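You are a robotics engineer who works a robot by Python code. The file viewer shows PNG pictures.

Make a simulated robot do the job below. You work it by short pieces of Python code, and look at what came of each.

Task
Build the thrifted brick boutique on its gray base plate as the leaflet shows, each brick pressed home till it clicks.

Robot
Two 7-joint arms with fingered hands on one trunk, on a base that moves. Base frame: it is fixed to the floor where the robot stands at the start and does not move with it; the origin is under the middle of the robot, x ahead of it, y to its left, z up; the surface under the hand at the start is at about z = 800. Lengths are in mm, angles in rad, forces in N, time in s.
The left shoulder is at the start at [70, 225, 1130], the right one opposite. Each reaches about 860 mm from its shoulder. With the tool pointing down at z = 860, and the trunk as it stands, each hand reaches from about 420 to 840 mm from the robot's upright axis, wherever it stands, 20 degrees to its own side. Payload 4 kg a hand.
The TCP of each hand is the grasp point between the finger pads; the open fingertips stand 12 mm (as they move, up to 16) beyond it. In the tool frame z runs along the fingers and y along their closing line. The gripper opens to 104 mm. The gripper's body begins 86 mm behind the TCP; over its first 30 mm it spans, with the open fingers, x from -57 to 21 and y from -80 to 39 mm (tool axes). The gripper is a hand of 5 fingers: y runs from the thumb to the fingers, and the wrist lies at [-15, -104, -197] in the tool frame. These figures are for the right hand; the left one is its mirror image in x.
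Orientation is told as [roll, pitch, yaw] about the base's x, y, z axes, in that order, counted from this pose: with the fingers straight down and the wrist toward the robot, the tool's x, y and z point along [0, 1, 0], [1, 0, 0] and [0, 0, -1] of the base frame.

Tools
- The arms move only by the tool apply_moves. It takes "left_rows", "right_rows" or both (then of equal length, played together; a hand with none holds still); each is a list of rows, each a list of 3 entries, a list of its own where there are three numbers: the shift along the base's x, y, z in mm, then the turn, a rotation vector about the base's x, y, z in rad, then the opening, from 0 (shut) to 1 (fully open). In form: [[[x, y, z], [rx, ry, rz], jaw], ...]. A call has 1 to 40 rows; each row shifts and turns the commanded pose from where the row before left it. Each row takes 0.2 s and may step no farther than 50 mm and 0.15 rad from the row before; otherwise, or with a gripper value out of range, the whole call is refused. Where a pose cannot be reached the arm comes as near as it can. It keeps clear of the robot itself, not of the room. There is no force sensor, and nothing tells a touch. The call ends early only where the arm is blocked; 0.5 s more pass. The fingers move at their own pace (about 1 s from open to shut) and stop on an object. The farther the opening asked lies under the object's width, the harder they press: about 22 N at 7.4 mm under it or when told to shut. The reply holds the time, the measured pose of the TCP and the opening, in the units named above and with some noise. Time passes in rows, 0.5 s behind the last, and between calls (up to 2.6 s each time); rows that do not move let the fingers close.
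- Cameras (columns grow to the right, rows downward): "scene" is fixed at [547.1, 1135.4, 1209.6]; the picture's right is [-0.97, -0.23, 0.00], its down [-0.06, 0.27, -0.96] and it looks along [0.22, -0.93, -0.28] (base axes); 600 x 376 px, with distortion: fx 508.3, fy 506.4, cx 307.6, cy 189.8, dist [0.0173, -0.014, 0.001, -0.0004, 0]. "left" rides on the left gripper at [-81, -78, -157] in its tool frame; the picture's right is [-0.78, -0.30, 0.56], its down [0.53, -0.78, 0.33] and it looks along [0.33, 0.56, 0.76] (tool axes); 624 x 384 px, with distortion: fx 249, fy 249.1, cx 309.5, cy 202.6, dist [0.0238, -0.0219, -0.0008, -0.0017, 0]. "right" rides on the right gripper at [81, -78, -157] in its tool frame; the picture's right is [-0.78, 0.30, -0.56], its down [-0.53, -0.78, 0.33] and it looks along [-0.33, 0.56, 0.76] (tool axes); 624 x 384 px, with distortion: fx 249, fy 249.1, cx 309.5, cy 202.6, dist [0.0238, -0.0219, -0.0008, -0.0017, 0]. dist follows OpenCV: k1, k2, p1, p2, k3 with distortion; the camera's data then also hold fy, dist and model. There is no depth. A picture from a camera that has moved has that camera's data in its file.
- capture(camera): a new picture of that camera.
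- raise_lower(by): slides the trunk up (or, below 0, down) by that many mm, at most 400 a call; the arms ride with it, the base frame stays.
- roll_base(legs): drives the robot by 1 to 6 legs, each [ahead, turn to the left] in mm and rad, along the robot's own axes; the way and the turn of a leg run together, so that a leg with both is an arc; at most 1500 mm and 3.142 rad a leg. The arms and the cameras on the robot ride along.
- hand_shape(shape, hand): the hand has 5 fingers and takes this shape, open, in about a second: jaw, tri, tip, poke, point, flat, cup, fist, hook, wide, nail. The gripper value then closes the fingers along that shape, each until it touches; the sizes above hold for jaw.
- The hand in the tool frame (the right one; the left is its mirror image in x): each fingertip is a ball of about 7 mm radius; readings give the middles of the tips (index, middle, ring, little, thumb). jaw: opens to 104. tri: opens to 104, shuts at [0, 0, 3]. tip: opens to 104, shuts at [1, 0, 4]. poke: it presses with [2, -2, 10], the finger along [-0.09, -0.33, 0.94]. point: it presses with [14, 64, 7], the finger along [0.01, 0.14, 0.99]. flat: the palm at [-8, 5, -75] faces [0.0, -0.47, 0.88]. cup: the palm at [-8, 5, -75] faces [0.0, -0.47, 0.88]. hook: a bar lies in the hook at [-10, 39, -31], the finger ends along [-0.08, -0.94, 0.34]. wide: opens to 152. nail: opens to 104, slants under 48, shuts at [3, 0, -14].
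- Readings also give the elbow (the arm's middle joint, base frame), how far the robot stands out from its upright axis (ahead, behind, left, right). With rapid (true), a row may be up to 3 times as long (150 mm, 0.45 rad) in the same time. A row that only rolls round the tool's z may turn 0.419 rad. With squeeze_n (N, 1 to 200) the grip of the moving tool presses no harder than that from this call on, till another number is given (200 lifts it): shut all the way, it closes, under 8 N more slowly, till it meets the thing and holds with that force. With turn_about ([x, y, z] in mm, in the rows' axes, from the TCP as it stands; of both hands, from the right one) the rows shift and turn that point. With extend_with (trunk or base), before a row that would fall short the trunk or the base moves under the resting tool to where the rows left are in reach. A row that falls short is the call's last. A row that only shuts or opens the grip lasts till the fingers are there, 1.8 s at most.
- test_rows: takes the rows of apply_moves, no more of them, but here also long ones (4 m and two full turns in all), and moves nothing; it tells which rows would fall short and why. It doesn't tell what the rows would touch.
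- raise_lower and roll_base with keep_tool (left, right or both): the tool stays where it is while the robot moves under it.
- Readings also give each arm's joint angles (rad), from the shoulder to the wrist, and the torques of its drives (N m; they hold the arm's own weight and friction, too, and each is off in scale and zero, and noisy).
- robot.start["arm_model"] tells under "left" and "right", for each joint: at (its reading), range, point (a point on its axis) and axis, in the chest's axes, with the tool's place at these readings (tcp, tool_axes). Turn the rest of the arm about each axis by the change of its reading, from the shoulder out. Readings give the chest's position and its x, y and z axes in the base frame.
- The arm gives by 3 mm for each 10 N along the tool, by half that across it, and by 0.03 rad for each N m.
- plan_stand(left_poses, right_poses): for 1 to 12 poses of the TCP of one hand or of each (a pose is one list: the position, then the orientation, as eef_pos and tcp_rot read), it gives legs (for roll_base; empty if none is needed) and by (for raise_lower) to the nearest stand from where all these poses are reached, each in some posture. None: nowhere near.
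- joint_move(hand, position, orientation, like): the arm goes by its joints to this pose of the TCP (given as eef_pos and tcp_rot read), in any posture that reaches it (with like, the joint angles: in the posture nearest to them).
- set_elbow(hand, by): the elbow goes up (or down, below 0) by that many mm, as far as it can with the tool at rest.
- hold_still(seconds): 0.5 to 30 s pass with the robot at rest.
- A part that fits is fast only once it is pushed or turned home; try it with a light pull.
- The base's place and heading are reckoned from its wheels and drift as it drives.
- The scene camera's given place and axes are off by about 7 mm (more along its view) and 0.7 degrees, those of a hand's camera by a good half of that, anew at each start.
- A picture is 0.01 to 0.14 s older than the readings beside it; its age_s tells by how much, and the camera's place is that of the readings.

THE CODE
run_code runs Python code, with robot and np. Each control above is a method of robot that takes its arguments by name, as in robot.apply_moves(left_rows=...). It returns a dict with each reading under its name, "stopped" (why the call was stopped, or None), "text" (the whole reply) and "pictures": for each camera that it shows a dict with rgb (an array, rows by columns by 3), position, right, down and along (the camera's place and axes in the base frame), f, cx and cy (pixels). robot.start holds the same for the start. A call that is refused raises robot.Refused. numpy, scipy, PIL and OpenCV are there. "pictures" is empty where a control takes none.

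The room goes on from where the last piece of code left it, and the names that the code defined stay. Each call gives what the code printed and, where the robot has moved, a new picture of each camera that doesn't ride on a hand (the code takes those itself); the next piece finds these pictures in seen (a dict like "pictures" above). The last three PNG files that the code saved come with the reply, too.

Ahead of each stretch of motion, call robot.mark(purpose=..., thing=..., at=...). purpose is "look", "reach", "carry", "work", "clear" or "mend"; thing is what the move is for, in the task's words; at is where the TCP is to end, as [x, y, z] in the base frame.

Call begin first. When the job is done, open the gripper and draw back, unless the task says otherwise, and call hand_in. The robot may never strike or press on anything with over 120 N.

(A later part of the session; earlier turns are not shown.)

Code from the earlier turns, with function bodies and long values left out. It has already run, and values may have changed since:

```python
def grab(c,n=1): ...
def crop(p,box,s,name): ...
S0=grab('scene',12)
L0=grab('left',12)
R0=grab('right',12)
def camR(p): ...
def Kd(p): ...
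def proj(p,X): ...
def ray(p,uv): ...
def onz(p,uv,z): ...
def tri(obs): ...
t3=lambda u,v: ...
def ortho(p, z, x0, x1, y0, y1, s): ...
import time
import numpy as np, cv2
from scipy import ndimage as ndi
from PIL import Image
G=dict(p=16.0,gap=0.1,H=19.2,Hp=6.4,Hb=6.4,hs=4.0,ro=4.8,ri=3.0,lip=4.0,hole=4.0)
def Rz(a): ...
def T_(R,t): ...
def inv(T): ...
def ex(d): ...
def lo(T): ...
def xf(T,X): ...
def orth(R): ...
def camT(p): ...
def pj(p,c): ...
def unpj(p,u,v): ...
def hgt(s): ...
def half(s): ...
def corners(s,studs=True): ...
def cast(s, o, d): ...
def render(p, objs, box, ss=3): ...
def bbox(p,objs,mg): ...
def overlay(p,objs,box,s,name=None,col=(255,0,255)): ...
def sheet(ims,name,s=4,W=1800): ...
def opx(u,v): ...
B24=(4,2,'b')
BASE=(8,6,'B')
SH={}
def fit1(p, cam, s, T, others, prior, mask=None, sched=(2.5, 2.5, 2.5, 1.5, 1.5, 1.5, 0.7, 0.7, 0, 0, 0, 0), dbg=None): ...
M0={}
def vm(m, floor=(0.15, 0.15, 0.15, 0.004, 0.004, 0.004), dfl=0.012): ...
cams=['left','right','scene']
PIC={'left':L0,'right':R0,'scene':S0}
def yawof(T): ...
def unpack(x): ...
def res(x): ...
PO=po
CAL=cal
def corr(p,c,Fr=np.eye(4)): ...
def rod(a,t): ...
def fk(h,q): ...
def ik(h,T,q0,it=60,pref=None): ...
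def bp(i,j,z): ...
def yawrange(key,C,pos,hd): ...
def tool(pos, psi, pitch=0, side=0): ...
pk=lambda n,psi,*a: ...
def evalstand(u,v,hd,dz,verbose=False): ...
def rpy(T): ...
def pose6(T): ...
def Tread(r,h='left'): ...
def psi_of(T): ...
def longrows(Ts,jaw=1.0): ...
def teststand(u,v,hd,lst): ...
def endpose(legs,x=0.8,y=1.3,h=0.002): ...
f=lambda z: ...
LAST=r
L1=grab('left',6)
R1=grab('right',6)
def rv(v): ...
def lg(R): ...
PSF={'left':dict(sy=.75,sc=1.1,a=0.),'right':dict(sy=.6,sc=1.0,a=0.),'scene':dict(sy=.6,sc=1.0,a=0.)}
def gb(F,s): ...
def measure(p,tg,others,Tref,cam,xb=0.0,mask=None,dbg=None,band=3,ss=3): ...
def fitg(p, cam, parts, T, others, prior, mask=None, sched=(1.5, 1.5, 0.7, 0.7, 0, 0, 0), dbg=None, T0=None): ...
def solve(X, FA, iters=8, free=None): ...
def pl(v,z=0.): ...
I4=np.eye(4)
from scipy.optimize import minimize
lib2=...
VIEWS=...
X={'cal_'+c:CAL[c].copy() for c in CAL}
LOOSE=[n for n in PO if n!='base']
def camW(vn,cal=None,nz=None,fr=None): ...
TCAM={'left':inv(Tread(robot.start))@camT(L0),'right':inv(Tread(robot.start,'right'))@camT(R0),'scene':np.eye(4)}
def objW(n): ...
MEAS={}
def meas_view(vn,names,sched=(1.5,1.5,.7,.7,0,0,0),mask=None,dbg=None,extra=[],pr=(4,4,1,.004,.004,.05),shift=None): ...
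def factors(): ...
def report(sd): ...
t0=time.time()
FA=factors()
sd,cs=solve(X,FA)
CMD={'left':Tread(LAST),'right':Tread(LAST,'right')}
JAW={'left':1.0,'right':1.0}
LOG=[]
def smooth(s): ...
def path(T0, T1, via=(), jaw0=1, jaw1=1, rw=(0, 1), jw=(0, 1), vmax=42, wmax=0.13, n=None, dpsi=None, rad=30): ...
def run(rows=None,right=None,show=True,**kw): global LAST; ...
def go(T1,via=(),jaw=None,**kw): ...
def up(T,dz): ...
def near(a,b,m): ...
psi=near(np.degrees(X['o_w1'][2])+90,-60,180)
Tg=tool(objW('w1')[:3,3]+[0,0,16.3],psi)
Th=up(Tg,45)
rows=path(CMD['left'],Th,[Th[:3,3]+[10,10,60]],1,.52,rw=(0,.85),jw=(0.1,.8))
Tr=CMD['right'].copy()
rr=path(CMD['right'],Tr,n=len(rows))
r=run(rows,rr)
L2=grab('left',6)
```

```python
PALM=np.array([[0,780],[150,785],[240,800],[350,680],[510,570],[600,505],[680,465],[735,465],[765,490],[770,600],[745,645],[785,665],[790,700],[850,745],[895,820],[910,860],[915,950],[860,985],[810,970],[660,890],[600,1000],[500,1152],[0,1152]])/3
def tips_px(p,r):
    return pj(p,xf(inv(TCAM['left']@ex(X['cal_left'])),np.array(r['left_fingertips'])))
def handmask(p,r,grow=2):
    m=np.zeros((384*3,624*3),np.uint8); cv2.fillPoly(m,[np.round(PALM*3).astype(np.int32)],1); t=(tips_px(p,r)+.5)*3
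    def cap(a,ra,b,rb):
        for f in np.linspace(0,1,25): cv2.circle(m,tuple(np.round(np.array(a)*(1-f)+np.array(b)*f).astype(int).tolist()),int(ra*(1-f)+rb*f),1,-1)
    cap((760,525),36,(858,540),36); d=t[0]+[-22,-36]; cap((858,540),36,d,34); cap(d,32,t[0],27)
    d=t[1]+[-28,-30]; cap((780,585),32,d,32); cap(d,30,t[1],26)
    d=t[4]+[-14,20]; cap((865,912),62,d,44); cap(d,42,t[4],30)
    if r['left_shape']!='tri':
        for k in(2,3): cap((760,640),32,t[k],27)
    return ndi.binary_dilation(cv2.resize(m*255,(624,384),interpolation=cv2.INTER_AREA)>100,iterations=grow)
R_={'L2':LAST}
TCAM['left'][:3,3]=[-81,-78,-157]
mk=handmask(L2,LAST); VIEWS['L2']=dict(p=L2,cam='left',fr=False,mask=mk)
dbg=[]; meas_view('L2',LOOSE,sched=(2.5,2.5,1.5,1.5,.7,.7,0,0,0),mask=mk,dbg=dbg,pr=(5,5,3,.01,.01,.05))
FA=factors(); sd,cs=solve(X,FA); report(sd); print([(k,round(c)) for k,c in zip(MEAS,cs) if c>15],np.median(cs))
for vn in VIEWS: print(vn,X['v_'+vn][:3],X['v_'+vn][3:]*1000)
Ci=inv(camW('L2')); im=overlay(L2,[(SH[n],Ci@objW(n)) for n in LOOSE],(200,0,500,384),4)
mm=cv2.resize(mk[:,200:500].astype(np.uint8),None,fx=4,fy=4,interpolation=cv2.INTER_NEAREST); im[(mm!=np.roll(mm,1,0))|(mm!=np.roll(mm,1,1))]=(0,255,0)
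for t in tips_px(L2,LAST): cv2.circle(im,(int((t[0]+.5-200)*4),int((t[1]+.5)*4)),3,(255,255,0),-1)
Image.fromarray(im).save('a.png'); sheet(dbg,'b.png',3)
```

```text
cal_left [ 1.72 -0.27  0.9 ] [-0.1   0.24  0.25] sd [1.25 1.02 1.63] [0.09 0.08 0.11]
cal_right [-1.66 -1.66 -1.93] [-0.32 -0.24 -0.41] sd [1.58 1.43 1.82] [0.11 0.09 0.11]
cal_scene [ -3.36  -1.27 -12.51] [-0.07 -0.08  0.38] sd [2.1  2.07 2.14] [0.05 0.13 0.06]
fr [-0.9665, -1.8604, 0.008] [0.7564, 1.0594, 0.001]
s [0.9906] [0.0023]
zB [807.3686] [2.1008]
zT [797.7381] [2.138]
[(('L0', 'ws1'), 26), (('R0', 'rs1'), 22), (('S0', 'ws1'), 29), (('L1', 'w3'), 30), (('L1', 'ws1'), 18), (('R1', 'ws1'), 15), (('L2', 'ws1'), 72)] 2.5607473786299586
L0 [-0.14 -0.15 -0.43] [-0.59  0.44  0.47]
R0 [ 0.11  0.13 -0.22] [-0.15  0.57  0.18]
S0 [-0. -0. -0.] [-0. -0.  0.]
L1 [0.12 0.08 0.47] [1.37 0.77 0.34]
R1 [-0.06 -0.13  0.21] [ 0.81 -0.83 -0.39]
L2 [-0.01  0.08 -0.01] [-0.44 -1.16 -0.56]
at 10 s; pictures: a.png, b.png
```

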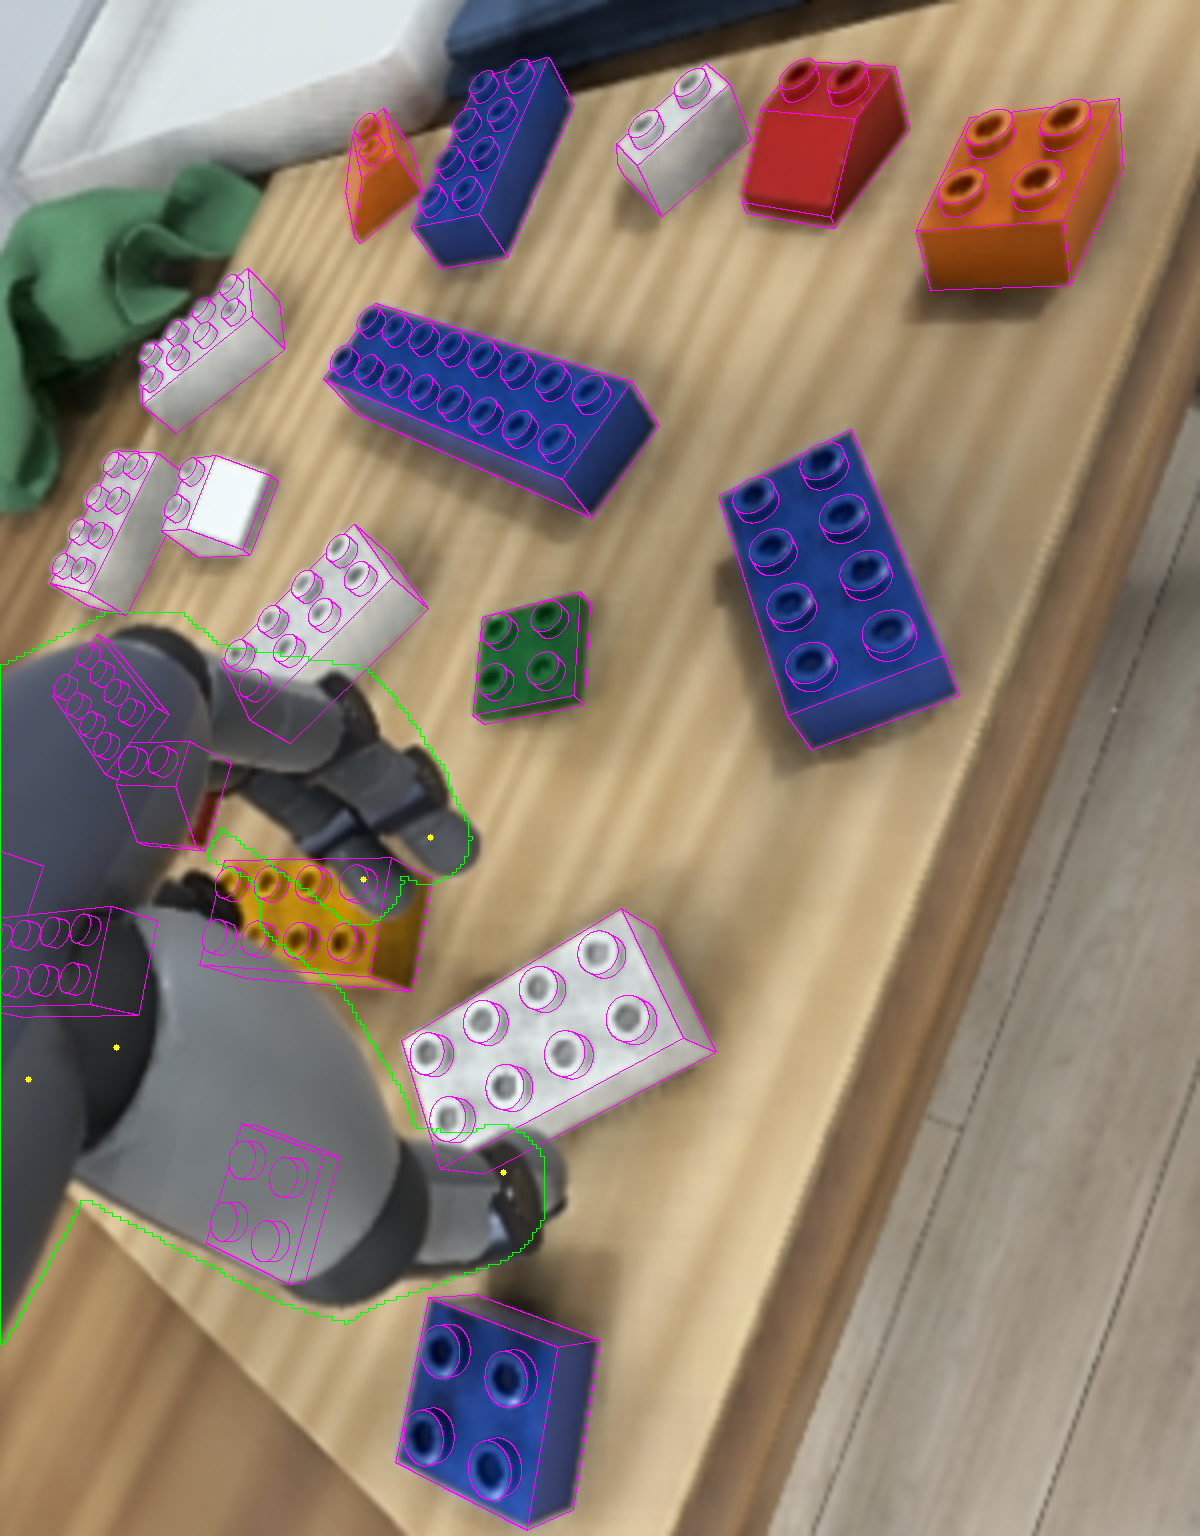

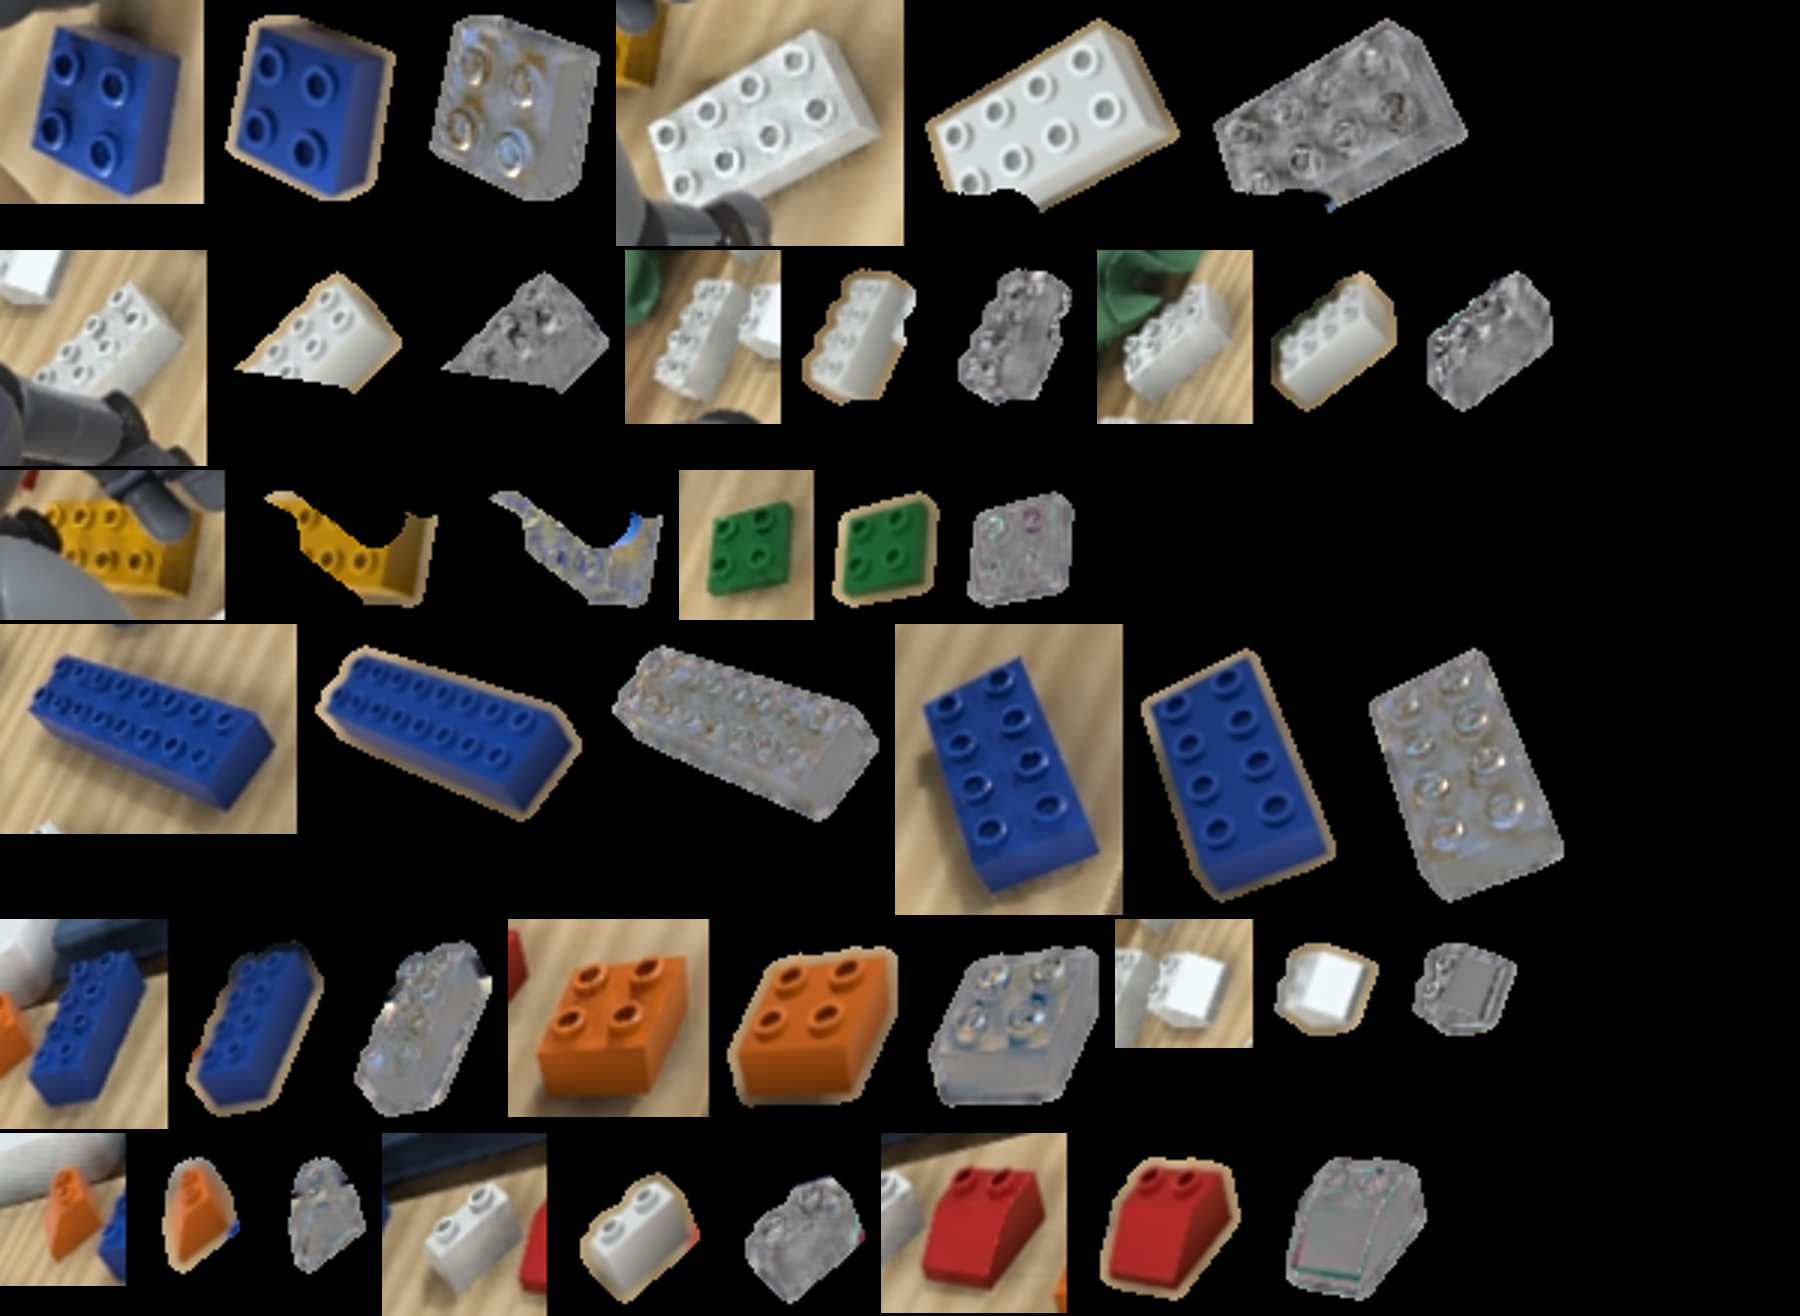

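```python
G['flat']=0.0
src_=open('vis.py').read(); i0=src_.index('def cast'); i1=src_.index('_rc={}')
cs_=src_[i0:i1].replace("n=np.array([0,-(h-G['lip']),b]); n=n/np.linalg.norm(n); N.append(n); D.append(n@[0,0,h])","n=np.array([0,-(h-G['lip']),b+G['flat']]); n=n/np.linalg.norm(n); N.append(n); D.append(n@[0,G['flat'],h])")
exec(cs_)
def shapecost(lst,it=2):
    c=0;N=0
    for vn,n in lst:
        v=VIEWS[vn]; m0=MEAS[vn,n]
        m=fitg(v['p'],v['cam'],[(SH[n],I4)],m0['T'],[],[3,3,3,.01,.01,.02],v.get('mask'),(0,)*it); c+=m['cost']*m0['n']; N+=m0['n']
    return c/N
def tune(key,d,lst):
    g0=G[key]; ys=[]
    for k in(-1,0,1): G[key]=g0+k*d; ys.append(shapecost(lst,3))
    a=(ys[0]+ys[2])/2-ys[1]; st=np.clip(-(ys[2]-ys[0])/4/a,-2,2) if a>0 else np.sign(ys[0]-ys[2])
    G[key]=float(g0+st*d); print(key,np.round(ys,4),round(G[key],2))
t0=time.time()
br=[('L2','w1'),('L2','b22a'),('L2','b24a'),('L2','o22'),('R0','y')]
for key,d in [('ro',.3),('ri',.3),('hs',.5),('hole',1.),('gap',.2),('H',.5)]: tune(key,d,br)
sl=[('L2','rs2'),('L2','ws1'),('R0','rs1'),('L0','ws1'),('R1','ws1'),('L1','rs1')]
for key,d in [('lip',1.),('flat',1.),('lip',.7),('flat',.7)]: tune(key,d,sl)
tune('Hp',.6,[('L2','g2'),('R0','g1'),('R0','rp'),('S0','g1')]); tune('Hb',.7,[('S0','base'),('L0','base')])
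print(time.time()-t0)
```

```text
ro [0.57 0.56 0.57] 4.79
ri [0.58 0.56 0.57] 3.02
hs [0.59 0.56 0.56] 4.37
hole [0.55 0.56 0.56] 3.4
gap [0.57 0.55 0.56] 0.18
H [0.55 0.55 0.56] 19.04
lip [0.49 0.45 0.41] 6.0
flat [0.39 0.38 0.38] 0.12
lip [0.4  0.38 0.37] 6.53
flat [0.38 0.38 0.37] 0.54
Hp [0.55 0.56 0.59] 5.7
Hb [0.6  0.59 0.59] 6.64
59.4035861492157
at 10 s; pictures: none, as the robot has not moved
```

```python
G.update(ro=4.8,ri=3.0,hs=4.4,hole=3.5,gap=.17,H=19.2,lip=6.4,flat=0.2,Hp=6.2,Hb=6.4)
def remeasure(keys=None):
    for (vn,n),m0 in list(MEAS.items()):
        if keys and vn not in keys: continue
        v=VIEWS[vn]; Ci=inv(camW(vn)); oth=[(SH[k],MEAS[vn,k]['T'] if (vn,k) in MEAS else Ci@objW(k)) for k in v.get('there',LOOSE) if k!=n]
        m=fitg(v['p'],v['cam'],[(SH[n],I4)],m0['T'],oth,[3,3,3,.004,.004,.02],v.get('mask'),(0,0,0))
        if m: MEAS[vn,n]=m
remeasure(); FA=factors(); sd,cs=solve(X,FA); report(sd); print([(k,round(c)) for k,c in zip(MEAS,cs) if c>12],np.median(cs))
for vn in VIEWS: print(vn,X['v_'+vn][:3],X['v_'+vn][3:]*1000)
def toolW(vn): return camW(vn)@inv(TCAM['left']@ex(X['cal_left']))
print('tool by camera',toolW('L2')[:3,3],'read',LAST['left_eef_pos'],'cmd',CMD['left'][:3,3])
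print('w1 in tool',(inv(toolW('L2'))@objW('w1'))[:3,3], objW('w1')[:3,3],np.degrees(X['o_w1'][2]),sd['o_w1'])
```

```text
cal_left [ 1.67 -0.46  1.07] [-0.1   0.26  0.24] sd [1.25 1.02 1.63] [0.09 0.07 0.11]
cal_right [-1.29 -1.76 -1.78] [-0.32 -0.22 -0.43] sd [1.58 1.43 1.81] [0.1  0.09 0.11]
cal_scene [ -3.95  -0.72 -12.74] [-0.05 -0.07  0.36] sd [2.09 2.06 2.13] [0.05 0.13 0.06]
fr [-1.2282, -1.8715, 0.008] [0.753, 1.0539, 0.001]
s [0.9922] [0.0023]
zB [806.9279] [2.0993]
zT [797.0526] [2.1359]
[(('L0', 'w1'), 13), (('L1', 'w3'), 30), (('L1', 'w4'), 16)] 2.4342679787092556
L0 [-0.11 -0.17 -0.42] [-0.61  0.28  0.41]
R0 [ 0.08  0.14 -0.2 ] [-0.14  0.62  0.25]
S0 [-0. -0. -0.] [-0. -0.  0.]
L1 [0.11 0.09 0.49] [1.39 0.69 0.37]
R1 [-0.04 -0.13  0.19] [ 0.8  -0.9  -0.47]
L2 [-0.03  0.08 -0.05] [-0.43 -0.95 -0.54]
tool by camera [603.29 163.57 869.14] read [603.7, 163.0, 867.9] cmd [605.24 164.28 869.24]
w1 in tool [ 3.23  0.17 62.22] [606.29 164.9  806.93] 31.073590777424226 [0.92 0.93 0.  ]
at 10 s; pictures: none, as the robot has not moved
```

```python
def actual(p=None):
    # best guess of the true tool pose: mean of the reading and of the camera's own data
    A=Tread(LAST)
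    if p is None: return A
    B=camT(p)@inv(TCAM['left']); return A@ex(lo(inv(A)@B)*.5)
bias=actual(L2)[:3,3]-CMD['left'][:3,3]; print(bias)
Tg=tool(objW('w1')[:3,3]+[0,0,17.2],-58.93); Tc=Tg.copy(); Tc[:3,3]-=bias
robot.mark(purpose='reach',thing='white 2x4 brick (step 2)',at=Tg[:3,3].tolist())
rows=path(CMD['left'],Tc,jaw0=.52,jaw1=.46,vmax=20)+[[[0,0,0],[0,0,0],.2]]
r=run(rows); print(r['left_fingertips'],Tg[:3,3])
L3=grab('left',6); S3=grab('scene',6); R_['L3']=r
crop(L3,(220,150,420,350),6,'a.png'); crop(S3,(340,170,460,280),8,'b.png')
print(actual(L3)[:3,3])
```

```text
[-1.76 -0.96 -0.74]
t 11.8 stopped None tcp [607.5 164.1 824. ] psi -58.8 err [-0.55 -1.76 -0.87 -0.23 -0.28  0.14] w 21.7 trunk 1126.7
[[-9.1, 16.2, 3.0], [9.0, 16.7, 3.5], [24.5, -7.0, -60.2], [36.3, -7.4, -65.5], [-0.6, -17.9, 2.1]] [606.29 164.9  824.13]
[607.08 164.74 824.  ]
at 12 s; pictures: scene, a.png, b.png
```

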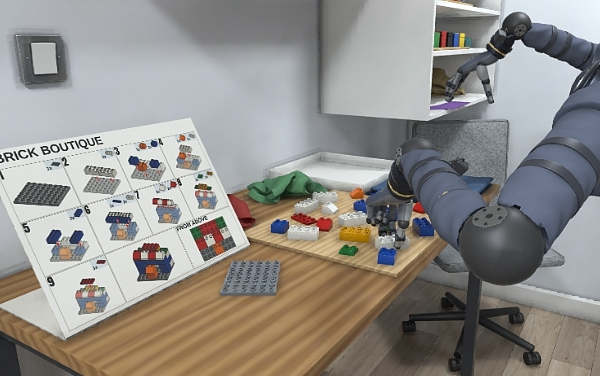

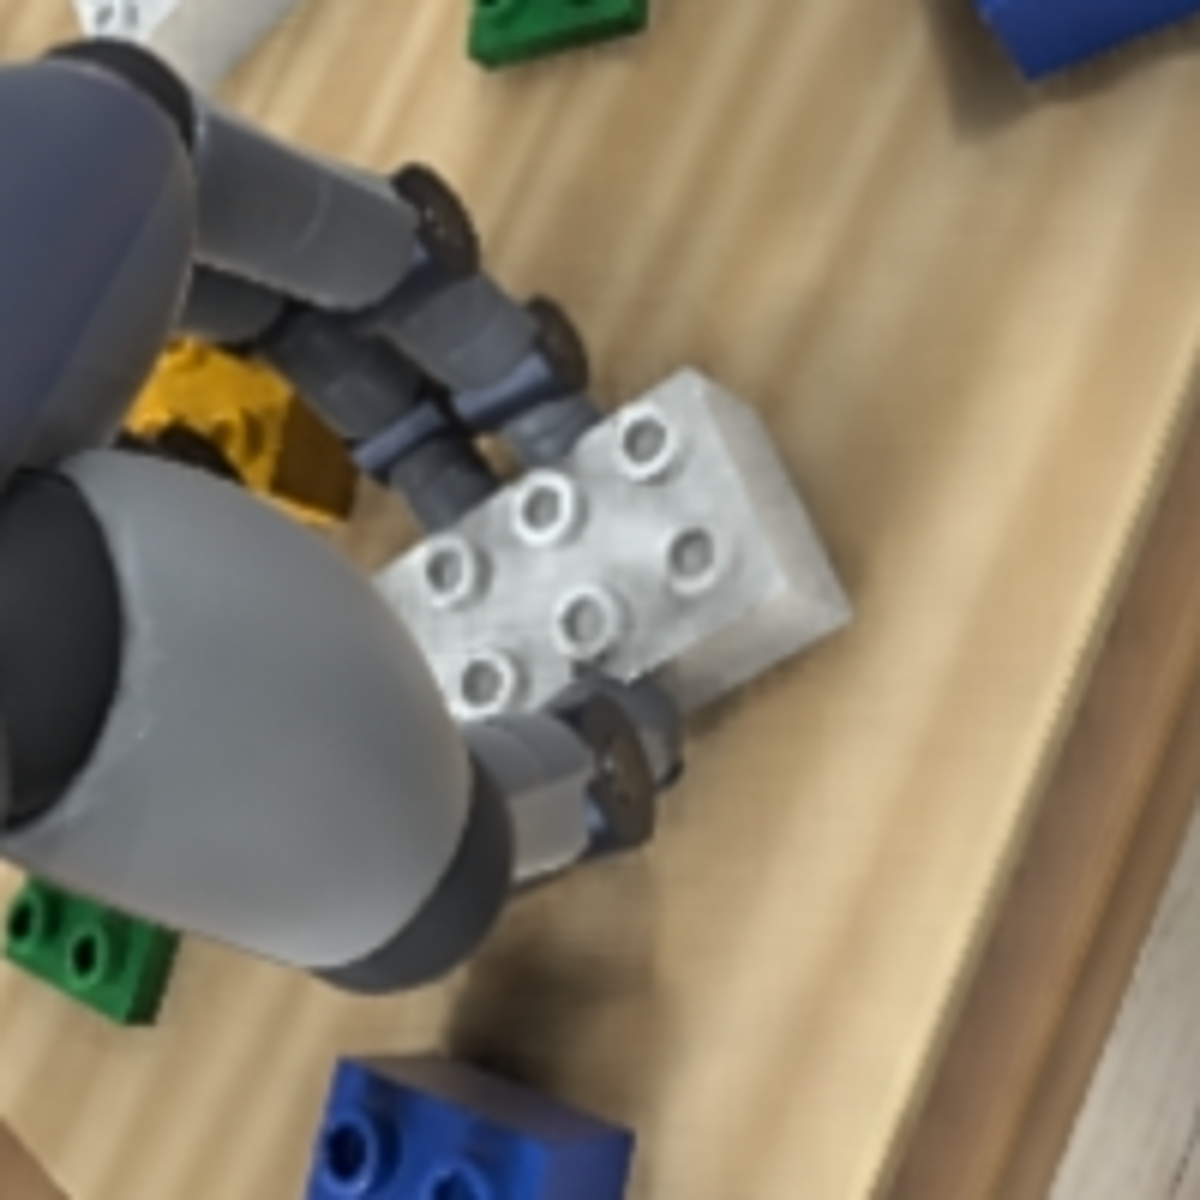

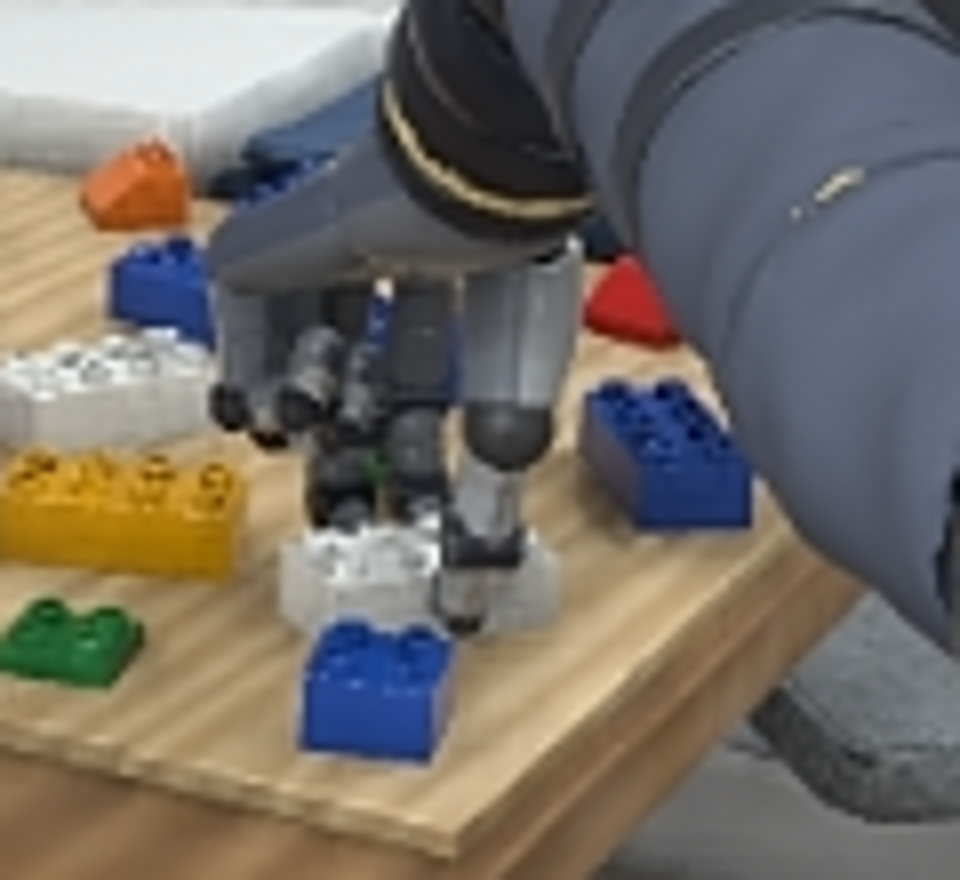

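```python
print(r['text'])
mk=handmask(L3,r,3); VIEWS['L3']=dict(p=L3,cam='left',fr=False,mask=mk,there=list(LOOSE))
Ci=inv(camW('L3')); dbg=[]
m=fitg(L3,'left',[(B24,I4)],Ci@objW('w1'),[],[4,4,4,.05,.05,.05],mk,(2,2,1.5,1,.5,0,0,0),dbg)
TC=lambda:TCAM['left']@ex(X['cal_left'])
Tb=TC()@m['T']; print(Tb); W_=camW('L3')@m['T']; print(W_[:3,3],np.degrees(lg(W_[:3,:3])))
def show(p,r,objs,box,s,name,mk=None):
    im=overlay(p,objs,box,s)
    if mk is not None:
        mm=cv2.resize(mk[box[1]:box[3],box[0]:box[2]].astype(np.uint8),None,fx=s,fy=s,interpolation=cv2.INTER_NEAREST); im[(mm!=np.roll(mm,1,0))|(mm!=np.roll(mm,1,1))]=(0,255,0)
    if r is not None:
        c=xf(inv(TC()),np.array(r['left_fingertips']))
        for t,cc in zip(pj(p,c),c): cv2.circle(im,(int((t[0]+.5-box[0])*s),int((t[1]+.5-box[1])*s)),int(7*249/cc[2]*s),(255,255,0),1)
    if name: Image.fromarray(im).save(name)
    return im
show(L3,r,[(B24,m['T'])],(250,170,390,310),9,'a.png',mk)
im=overlay(S3,[(SH[n],inv(camW('S0'))@objW(n)) for n in ['w1','b22a']],(360,215,420,265),16)
c=xf(inv(camW('S0'))@actual(L3),np.array(r['left_fingertips']))
for t,cc in zip(pj(S3,c),c): cv2.circle(im,(int((t[0]+.5-360)*16),int((t[1]+.5-215)*16)),int(7*508/cc[2]*16),(255,255,0),1)
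Image.fromarray(im).save('b.png')
show(L2,R_['L2'],[],(250,170,390,310),9,'c.png')
```

```text
t: 11.8
left_eef_pos: [607.5, 164.1, 824.0]
left_tcp_rot: [0.002, -0.006, -1.026]
left_gripper_width: 21.7
left_shape: tri
left_fingertips: [[-9.1, 16.2, 3.0], [9.0, 16.7, 3.5], [24.5, -7.0, -60.2], [36.3, -7.4, -65.5], [-0.6, -17.9, 2.1]]
left_joint angles: [0.443, 1.073, -0.691, 2.29, 0.949, -1.087, 0.26]
left_joint torques: [7.53, 8.02, 3.93, 2.95, 0.0, 0.11, -0.04]
left_elbow: [455.4, 550.4, 982.2]
right_eef_pos: [448.2, -384.0, 1057.1]
right_tcp_rot: [-0.001, 0.002, -0.304]
right_gripper_width: 103.6
right_shape: jaw
right_fingertips: [[5.9, 58.4, 3.0], [-11.3, 59.0, 4.1], [-28.5, 58.9, -0.6], [-43.6, 56.8, -18.4], [0.2, -59.0, 2.2]]
right_joint angles: [1.246, 1.581, -0.789, 2.173, -1.67, 1.41, -2.539]
right_joint torques: [8.2, 4.81, 7.84, -0.33, -0.28, -0.37, 0.16]
right_elbow: [69.2, -445.9, 1137.3]
left joints allow a turn about the tool's z of: [3.665, -1.222]
trunk travel left (down, up): [-625.0, 315.0]
robot x, y, heading: [152.7, 110.2, -0.306]
stands out: [506.0, 270.0, 586.0, 622.0]
chest position: [152.3, 110.2, 1126.7]
chest axes: [[0.9544, -0.2987, 0.0001], [0.2987, 0.9544, 0.0002], [-0.0002, -0.0002, 1.0]]
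[[ 1.   -0.01 -0.    0.67]
 [-0.01 -1.    0.01 -0.39]
 [-0.   -0.01 -1.   19.87]
 [ 0.    0.    0.    1.  ]]
[607.17 165.97 804.13] [ 0.19 -0.27 31.76]
at 12 s; pictures: a.png, b.png, c.png
```

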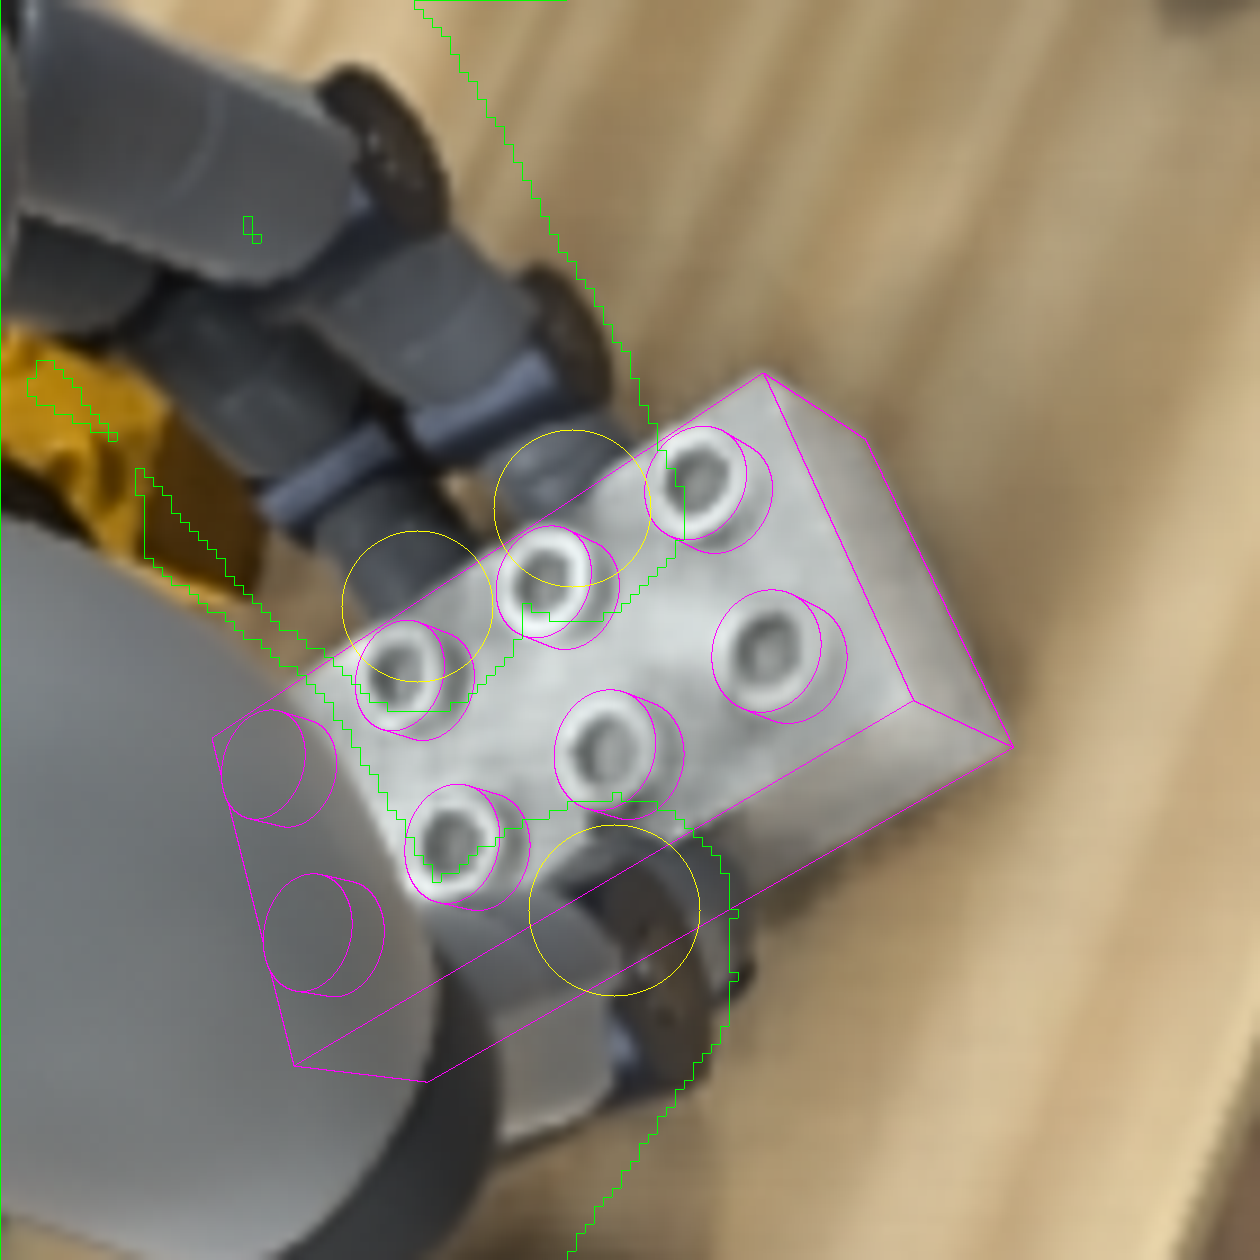

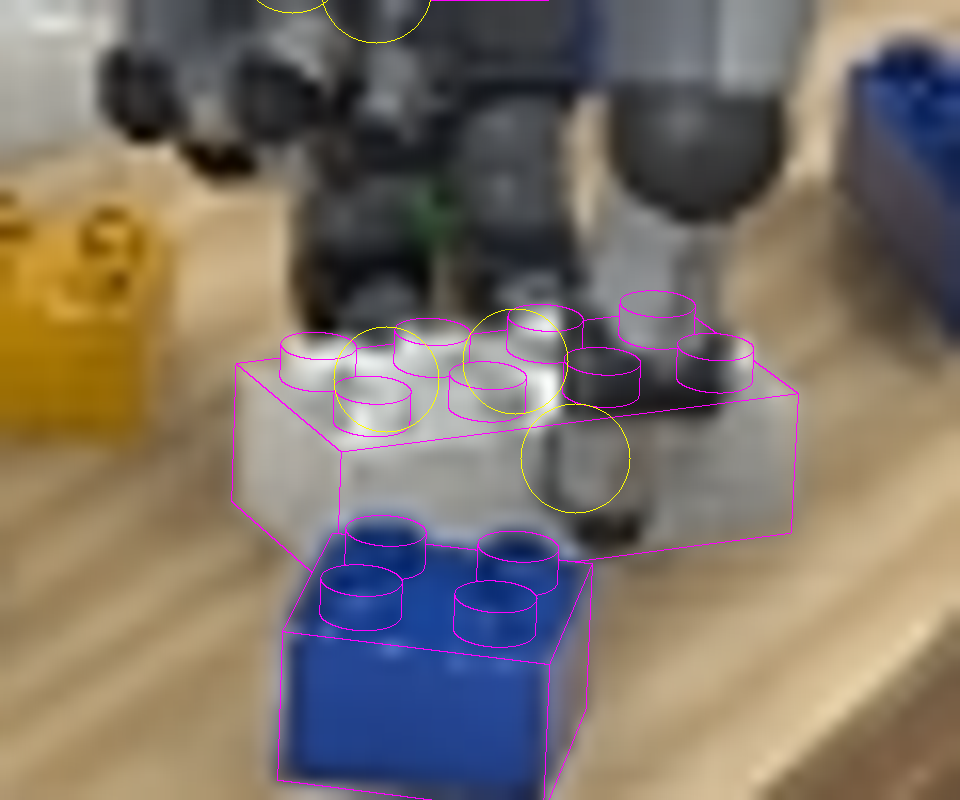

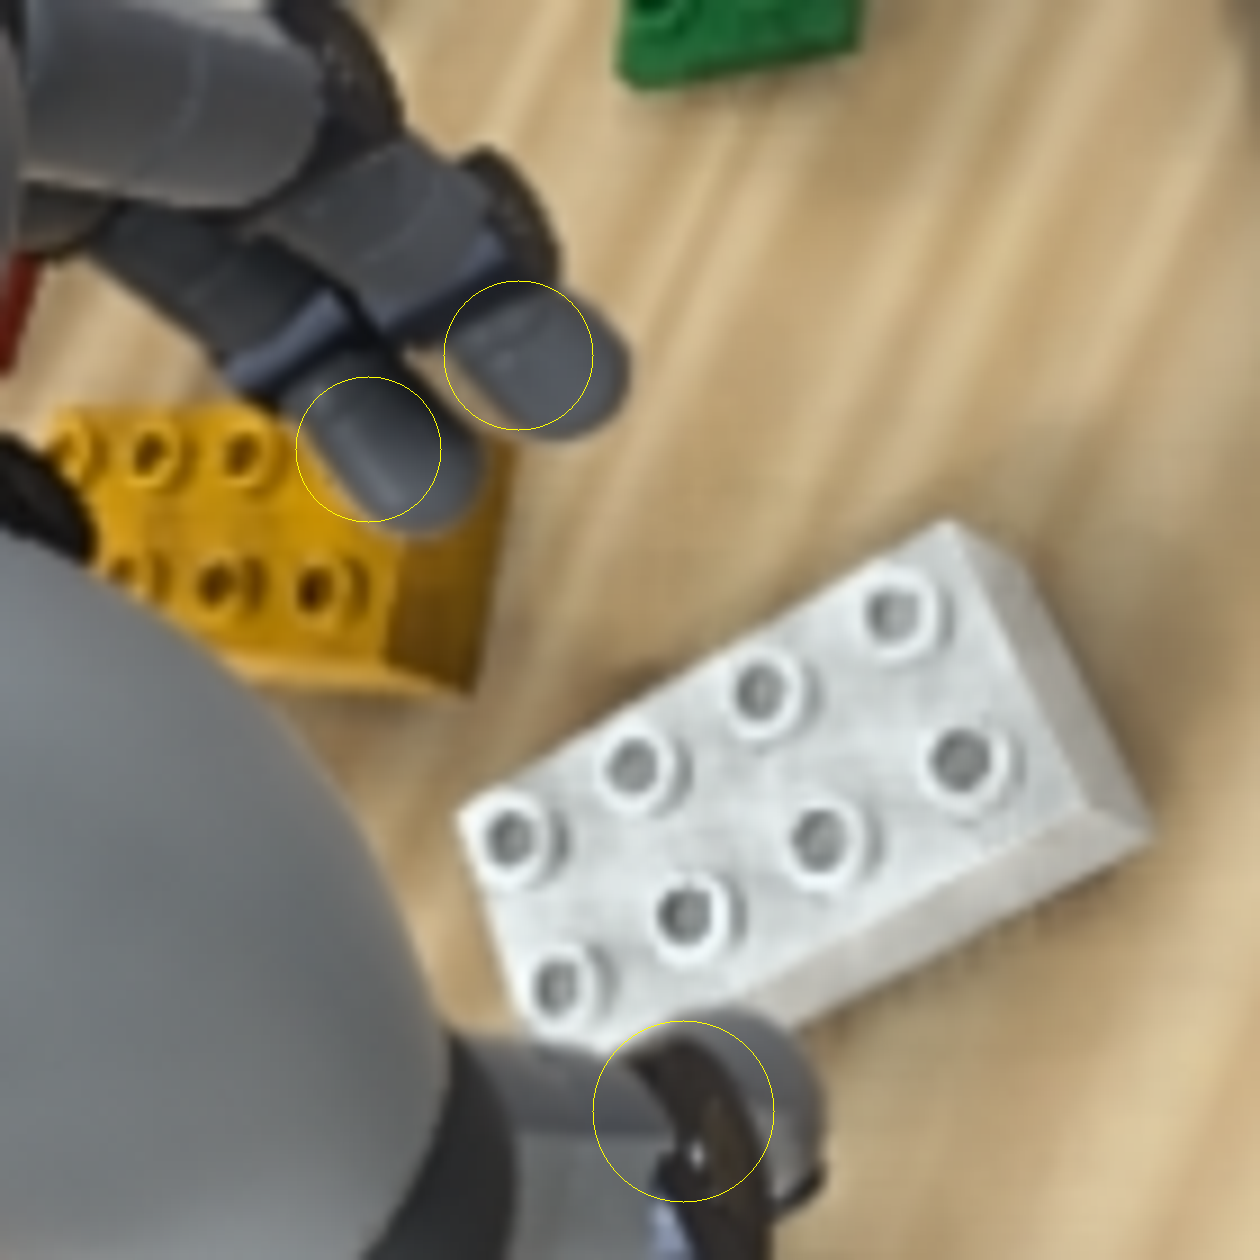

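```python
print(robot.test_rows(left_rows=[[[0,0,0],[0,0,0],.2]])['text'])
L3b=grab('left',6); print(L3b['position'],L3['position'],np.abs(L3b['f32']-L3['f32']).mean())
S3b=grab('scene',8)
a=np.array(Image.fromarray(L3b['rgb'][200:300,270:370]).resize((900,900),Image.LANCZOS)); b=np.array(Image.fromarray(L3['rgb'][200:300,270:370]).resize((900,900),Image.LANCZOS))
Image.fromarray(np.hstack([a,b])).save('a.png')
crop(S3b,(365,215,420,260),20,'b.png')
```

```text
every row is in reach
left fingertips at the last pose, as now bent (base frame): [[608.0, 146.0, 822.0], [624.0, 155.0, 822.0], [624.0, 183.0, 885.0], [634.0, 189.0, 891.0], [598.0, 180.0, 823.0]]
[495.9 191.1 980.1] [495.9 191.1 980.1] 8.083631
at 12 s; pictures: scene, a.png, b.png
```

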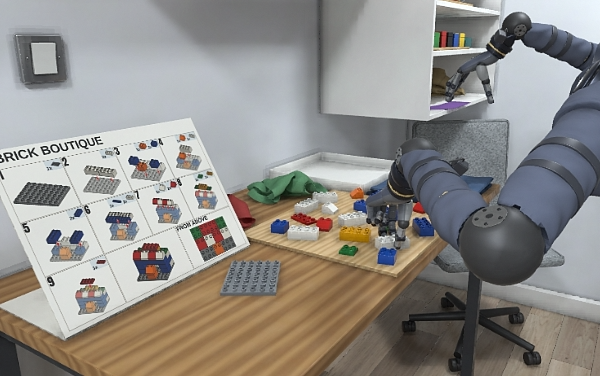

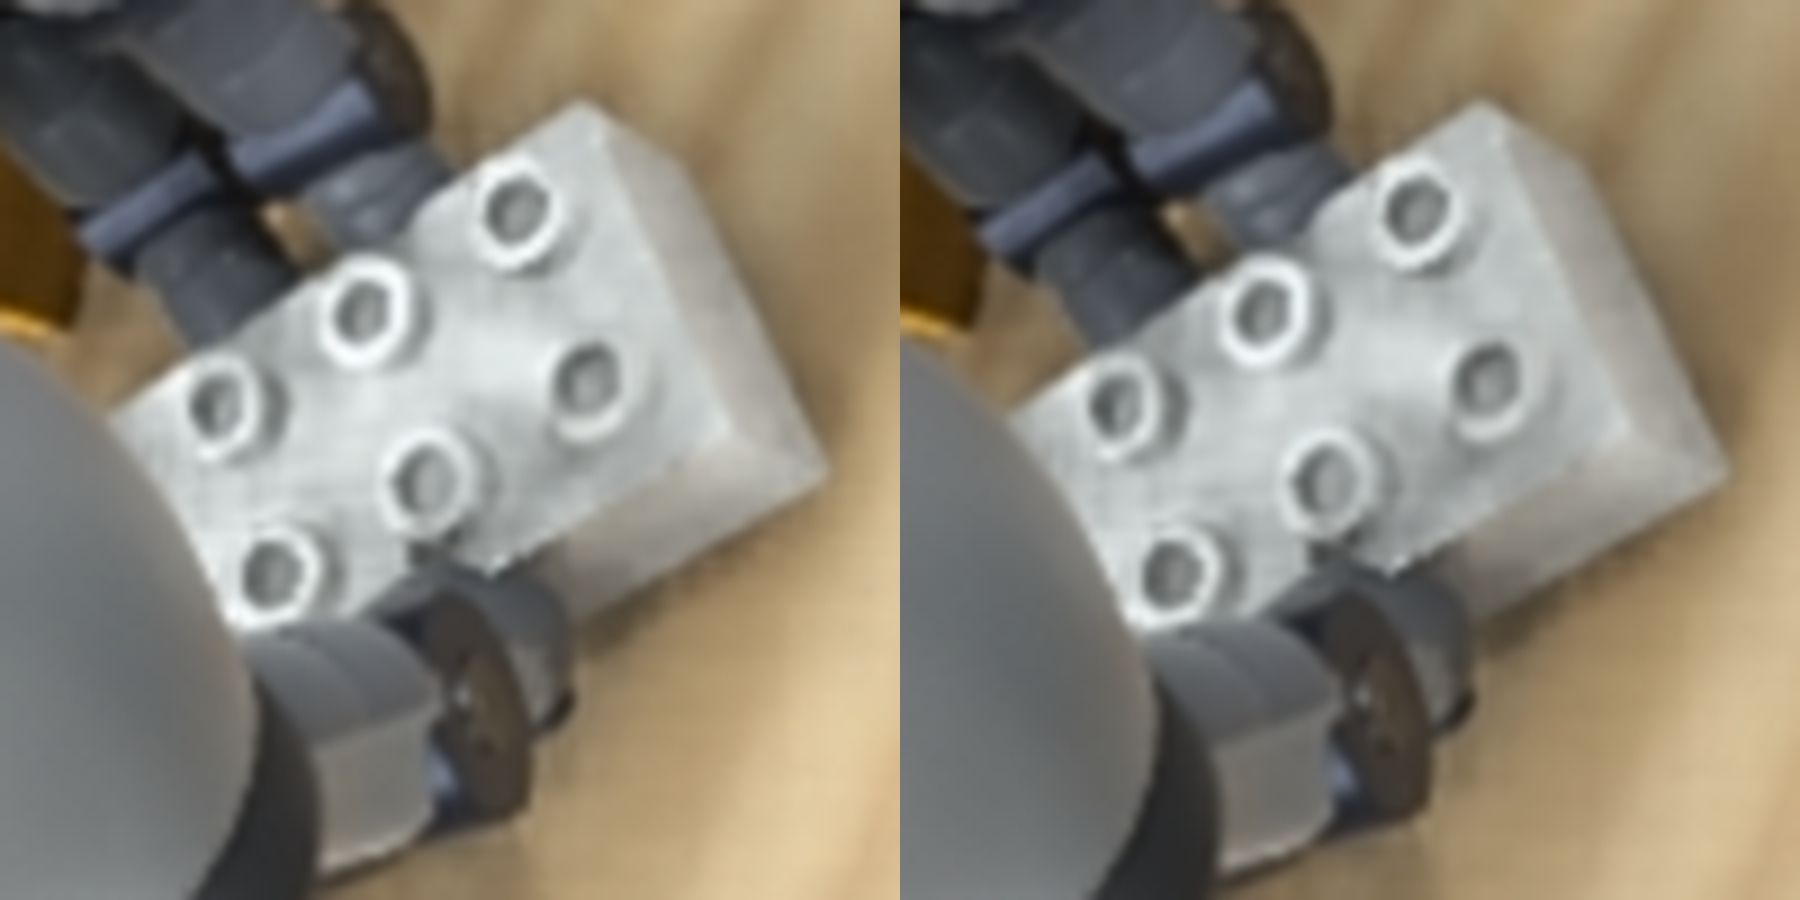

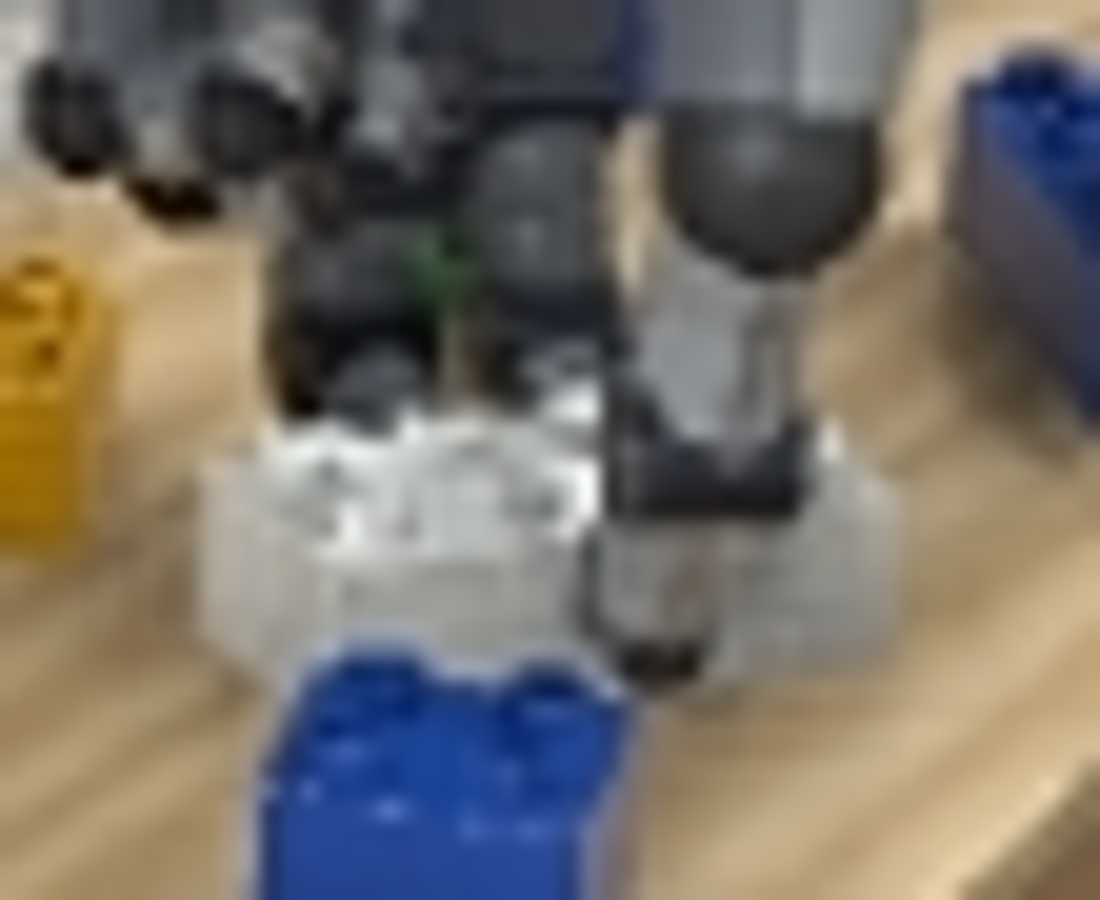

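```python
LOOSE.remove('w1')
for vn in ['L0','R0','S0','L1','R1','L2']: VIEWS[vn]['there']=LOOSE+['w1']
meas_view('L3',[n for n in LOOSE if n not in('y','w3','g1')],sched=(1.5,.7,0,0,0),mask=mk)
FA=factors(); sd,cs=solve(X,FA); report(sd)
def slot(i,j,lev,rot=0,dz=0): return T_(Rz(np.radians(rot)),[(i-4)*16*X['s'][0]**0,(j-3)*16,G['Hb']+lev*G['H']+dz])
BUILT=[('base',BASE,I4)]
Tb_nom=T_(np.diag([1.,-1,-1]),[0,-1,17])
Tslot=slot(2,5,0); Th=up(objW('base')@Tslot@inv(Tb_nom),24); print(Th[:3,3],psi_of(Th))
robot.mark(purpose='carry',thing='white 2x4 brick (step 2)',at=Th[:3,3].tolist())
p0=CMD['left'][:3,3]
rows=path(CMD['left'],Th,[p0+[0,0,62],np.r_[Th[:2,3],p0[2]+62]],.2,.2,rw=(.12,.9),rad=35)
print(len(rows),robot.test_rows(left_rows=rows)['text'][:60])
r=run(rows); print(r['left_fingertips'])
L4=grab('left',6); S4=grab('scene',6); R_['L4']=r
crop(L4,(0,0,624,384),3,'a.png'); crop(S4,(190,200,320,310),8,'b.png')
```

```text
cal_left [ 1.79 -1.26  1.67] [-0.08  0.26  0.21] sd [1.22 0.95 1.6 ] [0.09 0.07 0.11]
cal_right [-0.04 -2.01 -0.59] [-0.34 -0.2  -0.45] sd [1.5  1.41 1.76] [0.1  0.09 0.11]
cal_scene [ -5.36   0.08 -14.18] [-0.05 -0.09  0.36] sd [2.03 2.04 1.93] [0.05 0.13 0.06]
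fr [-1.952, -1.7387, 0.0075] [0.6978, 1.0375, 0.001]
s [0.9945] [0.002]
zB [805.5308] [2.026]
zT [795.6336] [2.0608]
[867.8  388.94 843.03] -166.89422978719193
29 left hand would fall short: row 22, 23, 24, 25, 26 (row 22: 
t 17.0 stopped None tcp [819.7 346.8 892.7] psi -154.0 err [-48.1  -42.14  49.67   0.09  -0.09  12.94] w 21.1 trunk 1130.2
[[-9.2, 18.0, 4.2], [9.3, 16.8, 4.6], [24.9, -7.9, -56.3], [36.5, -9.2, -62.3], [-0.2, -21.4, 3.6]]
at 17 s; pictures: scene, a.png, b.png
```

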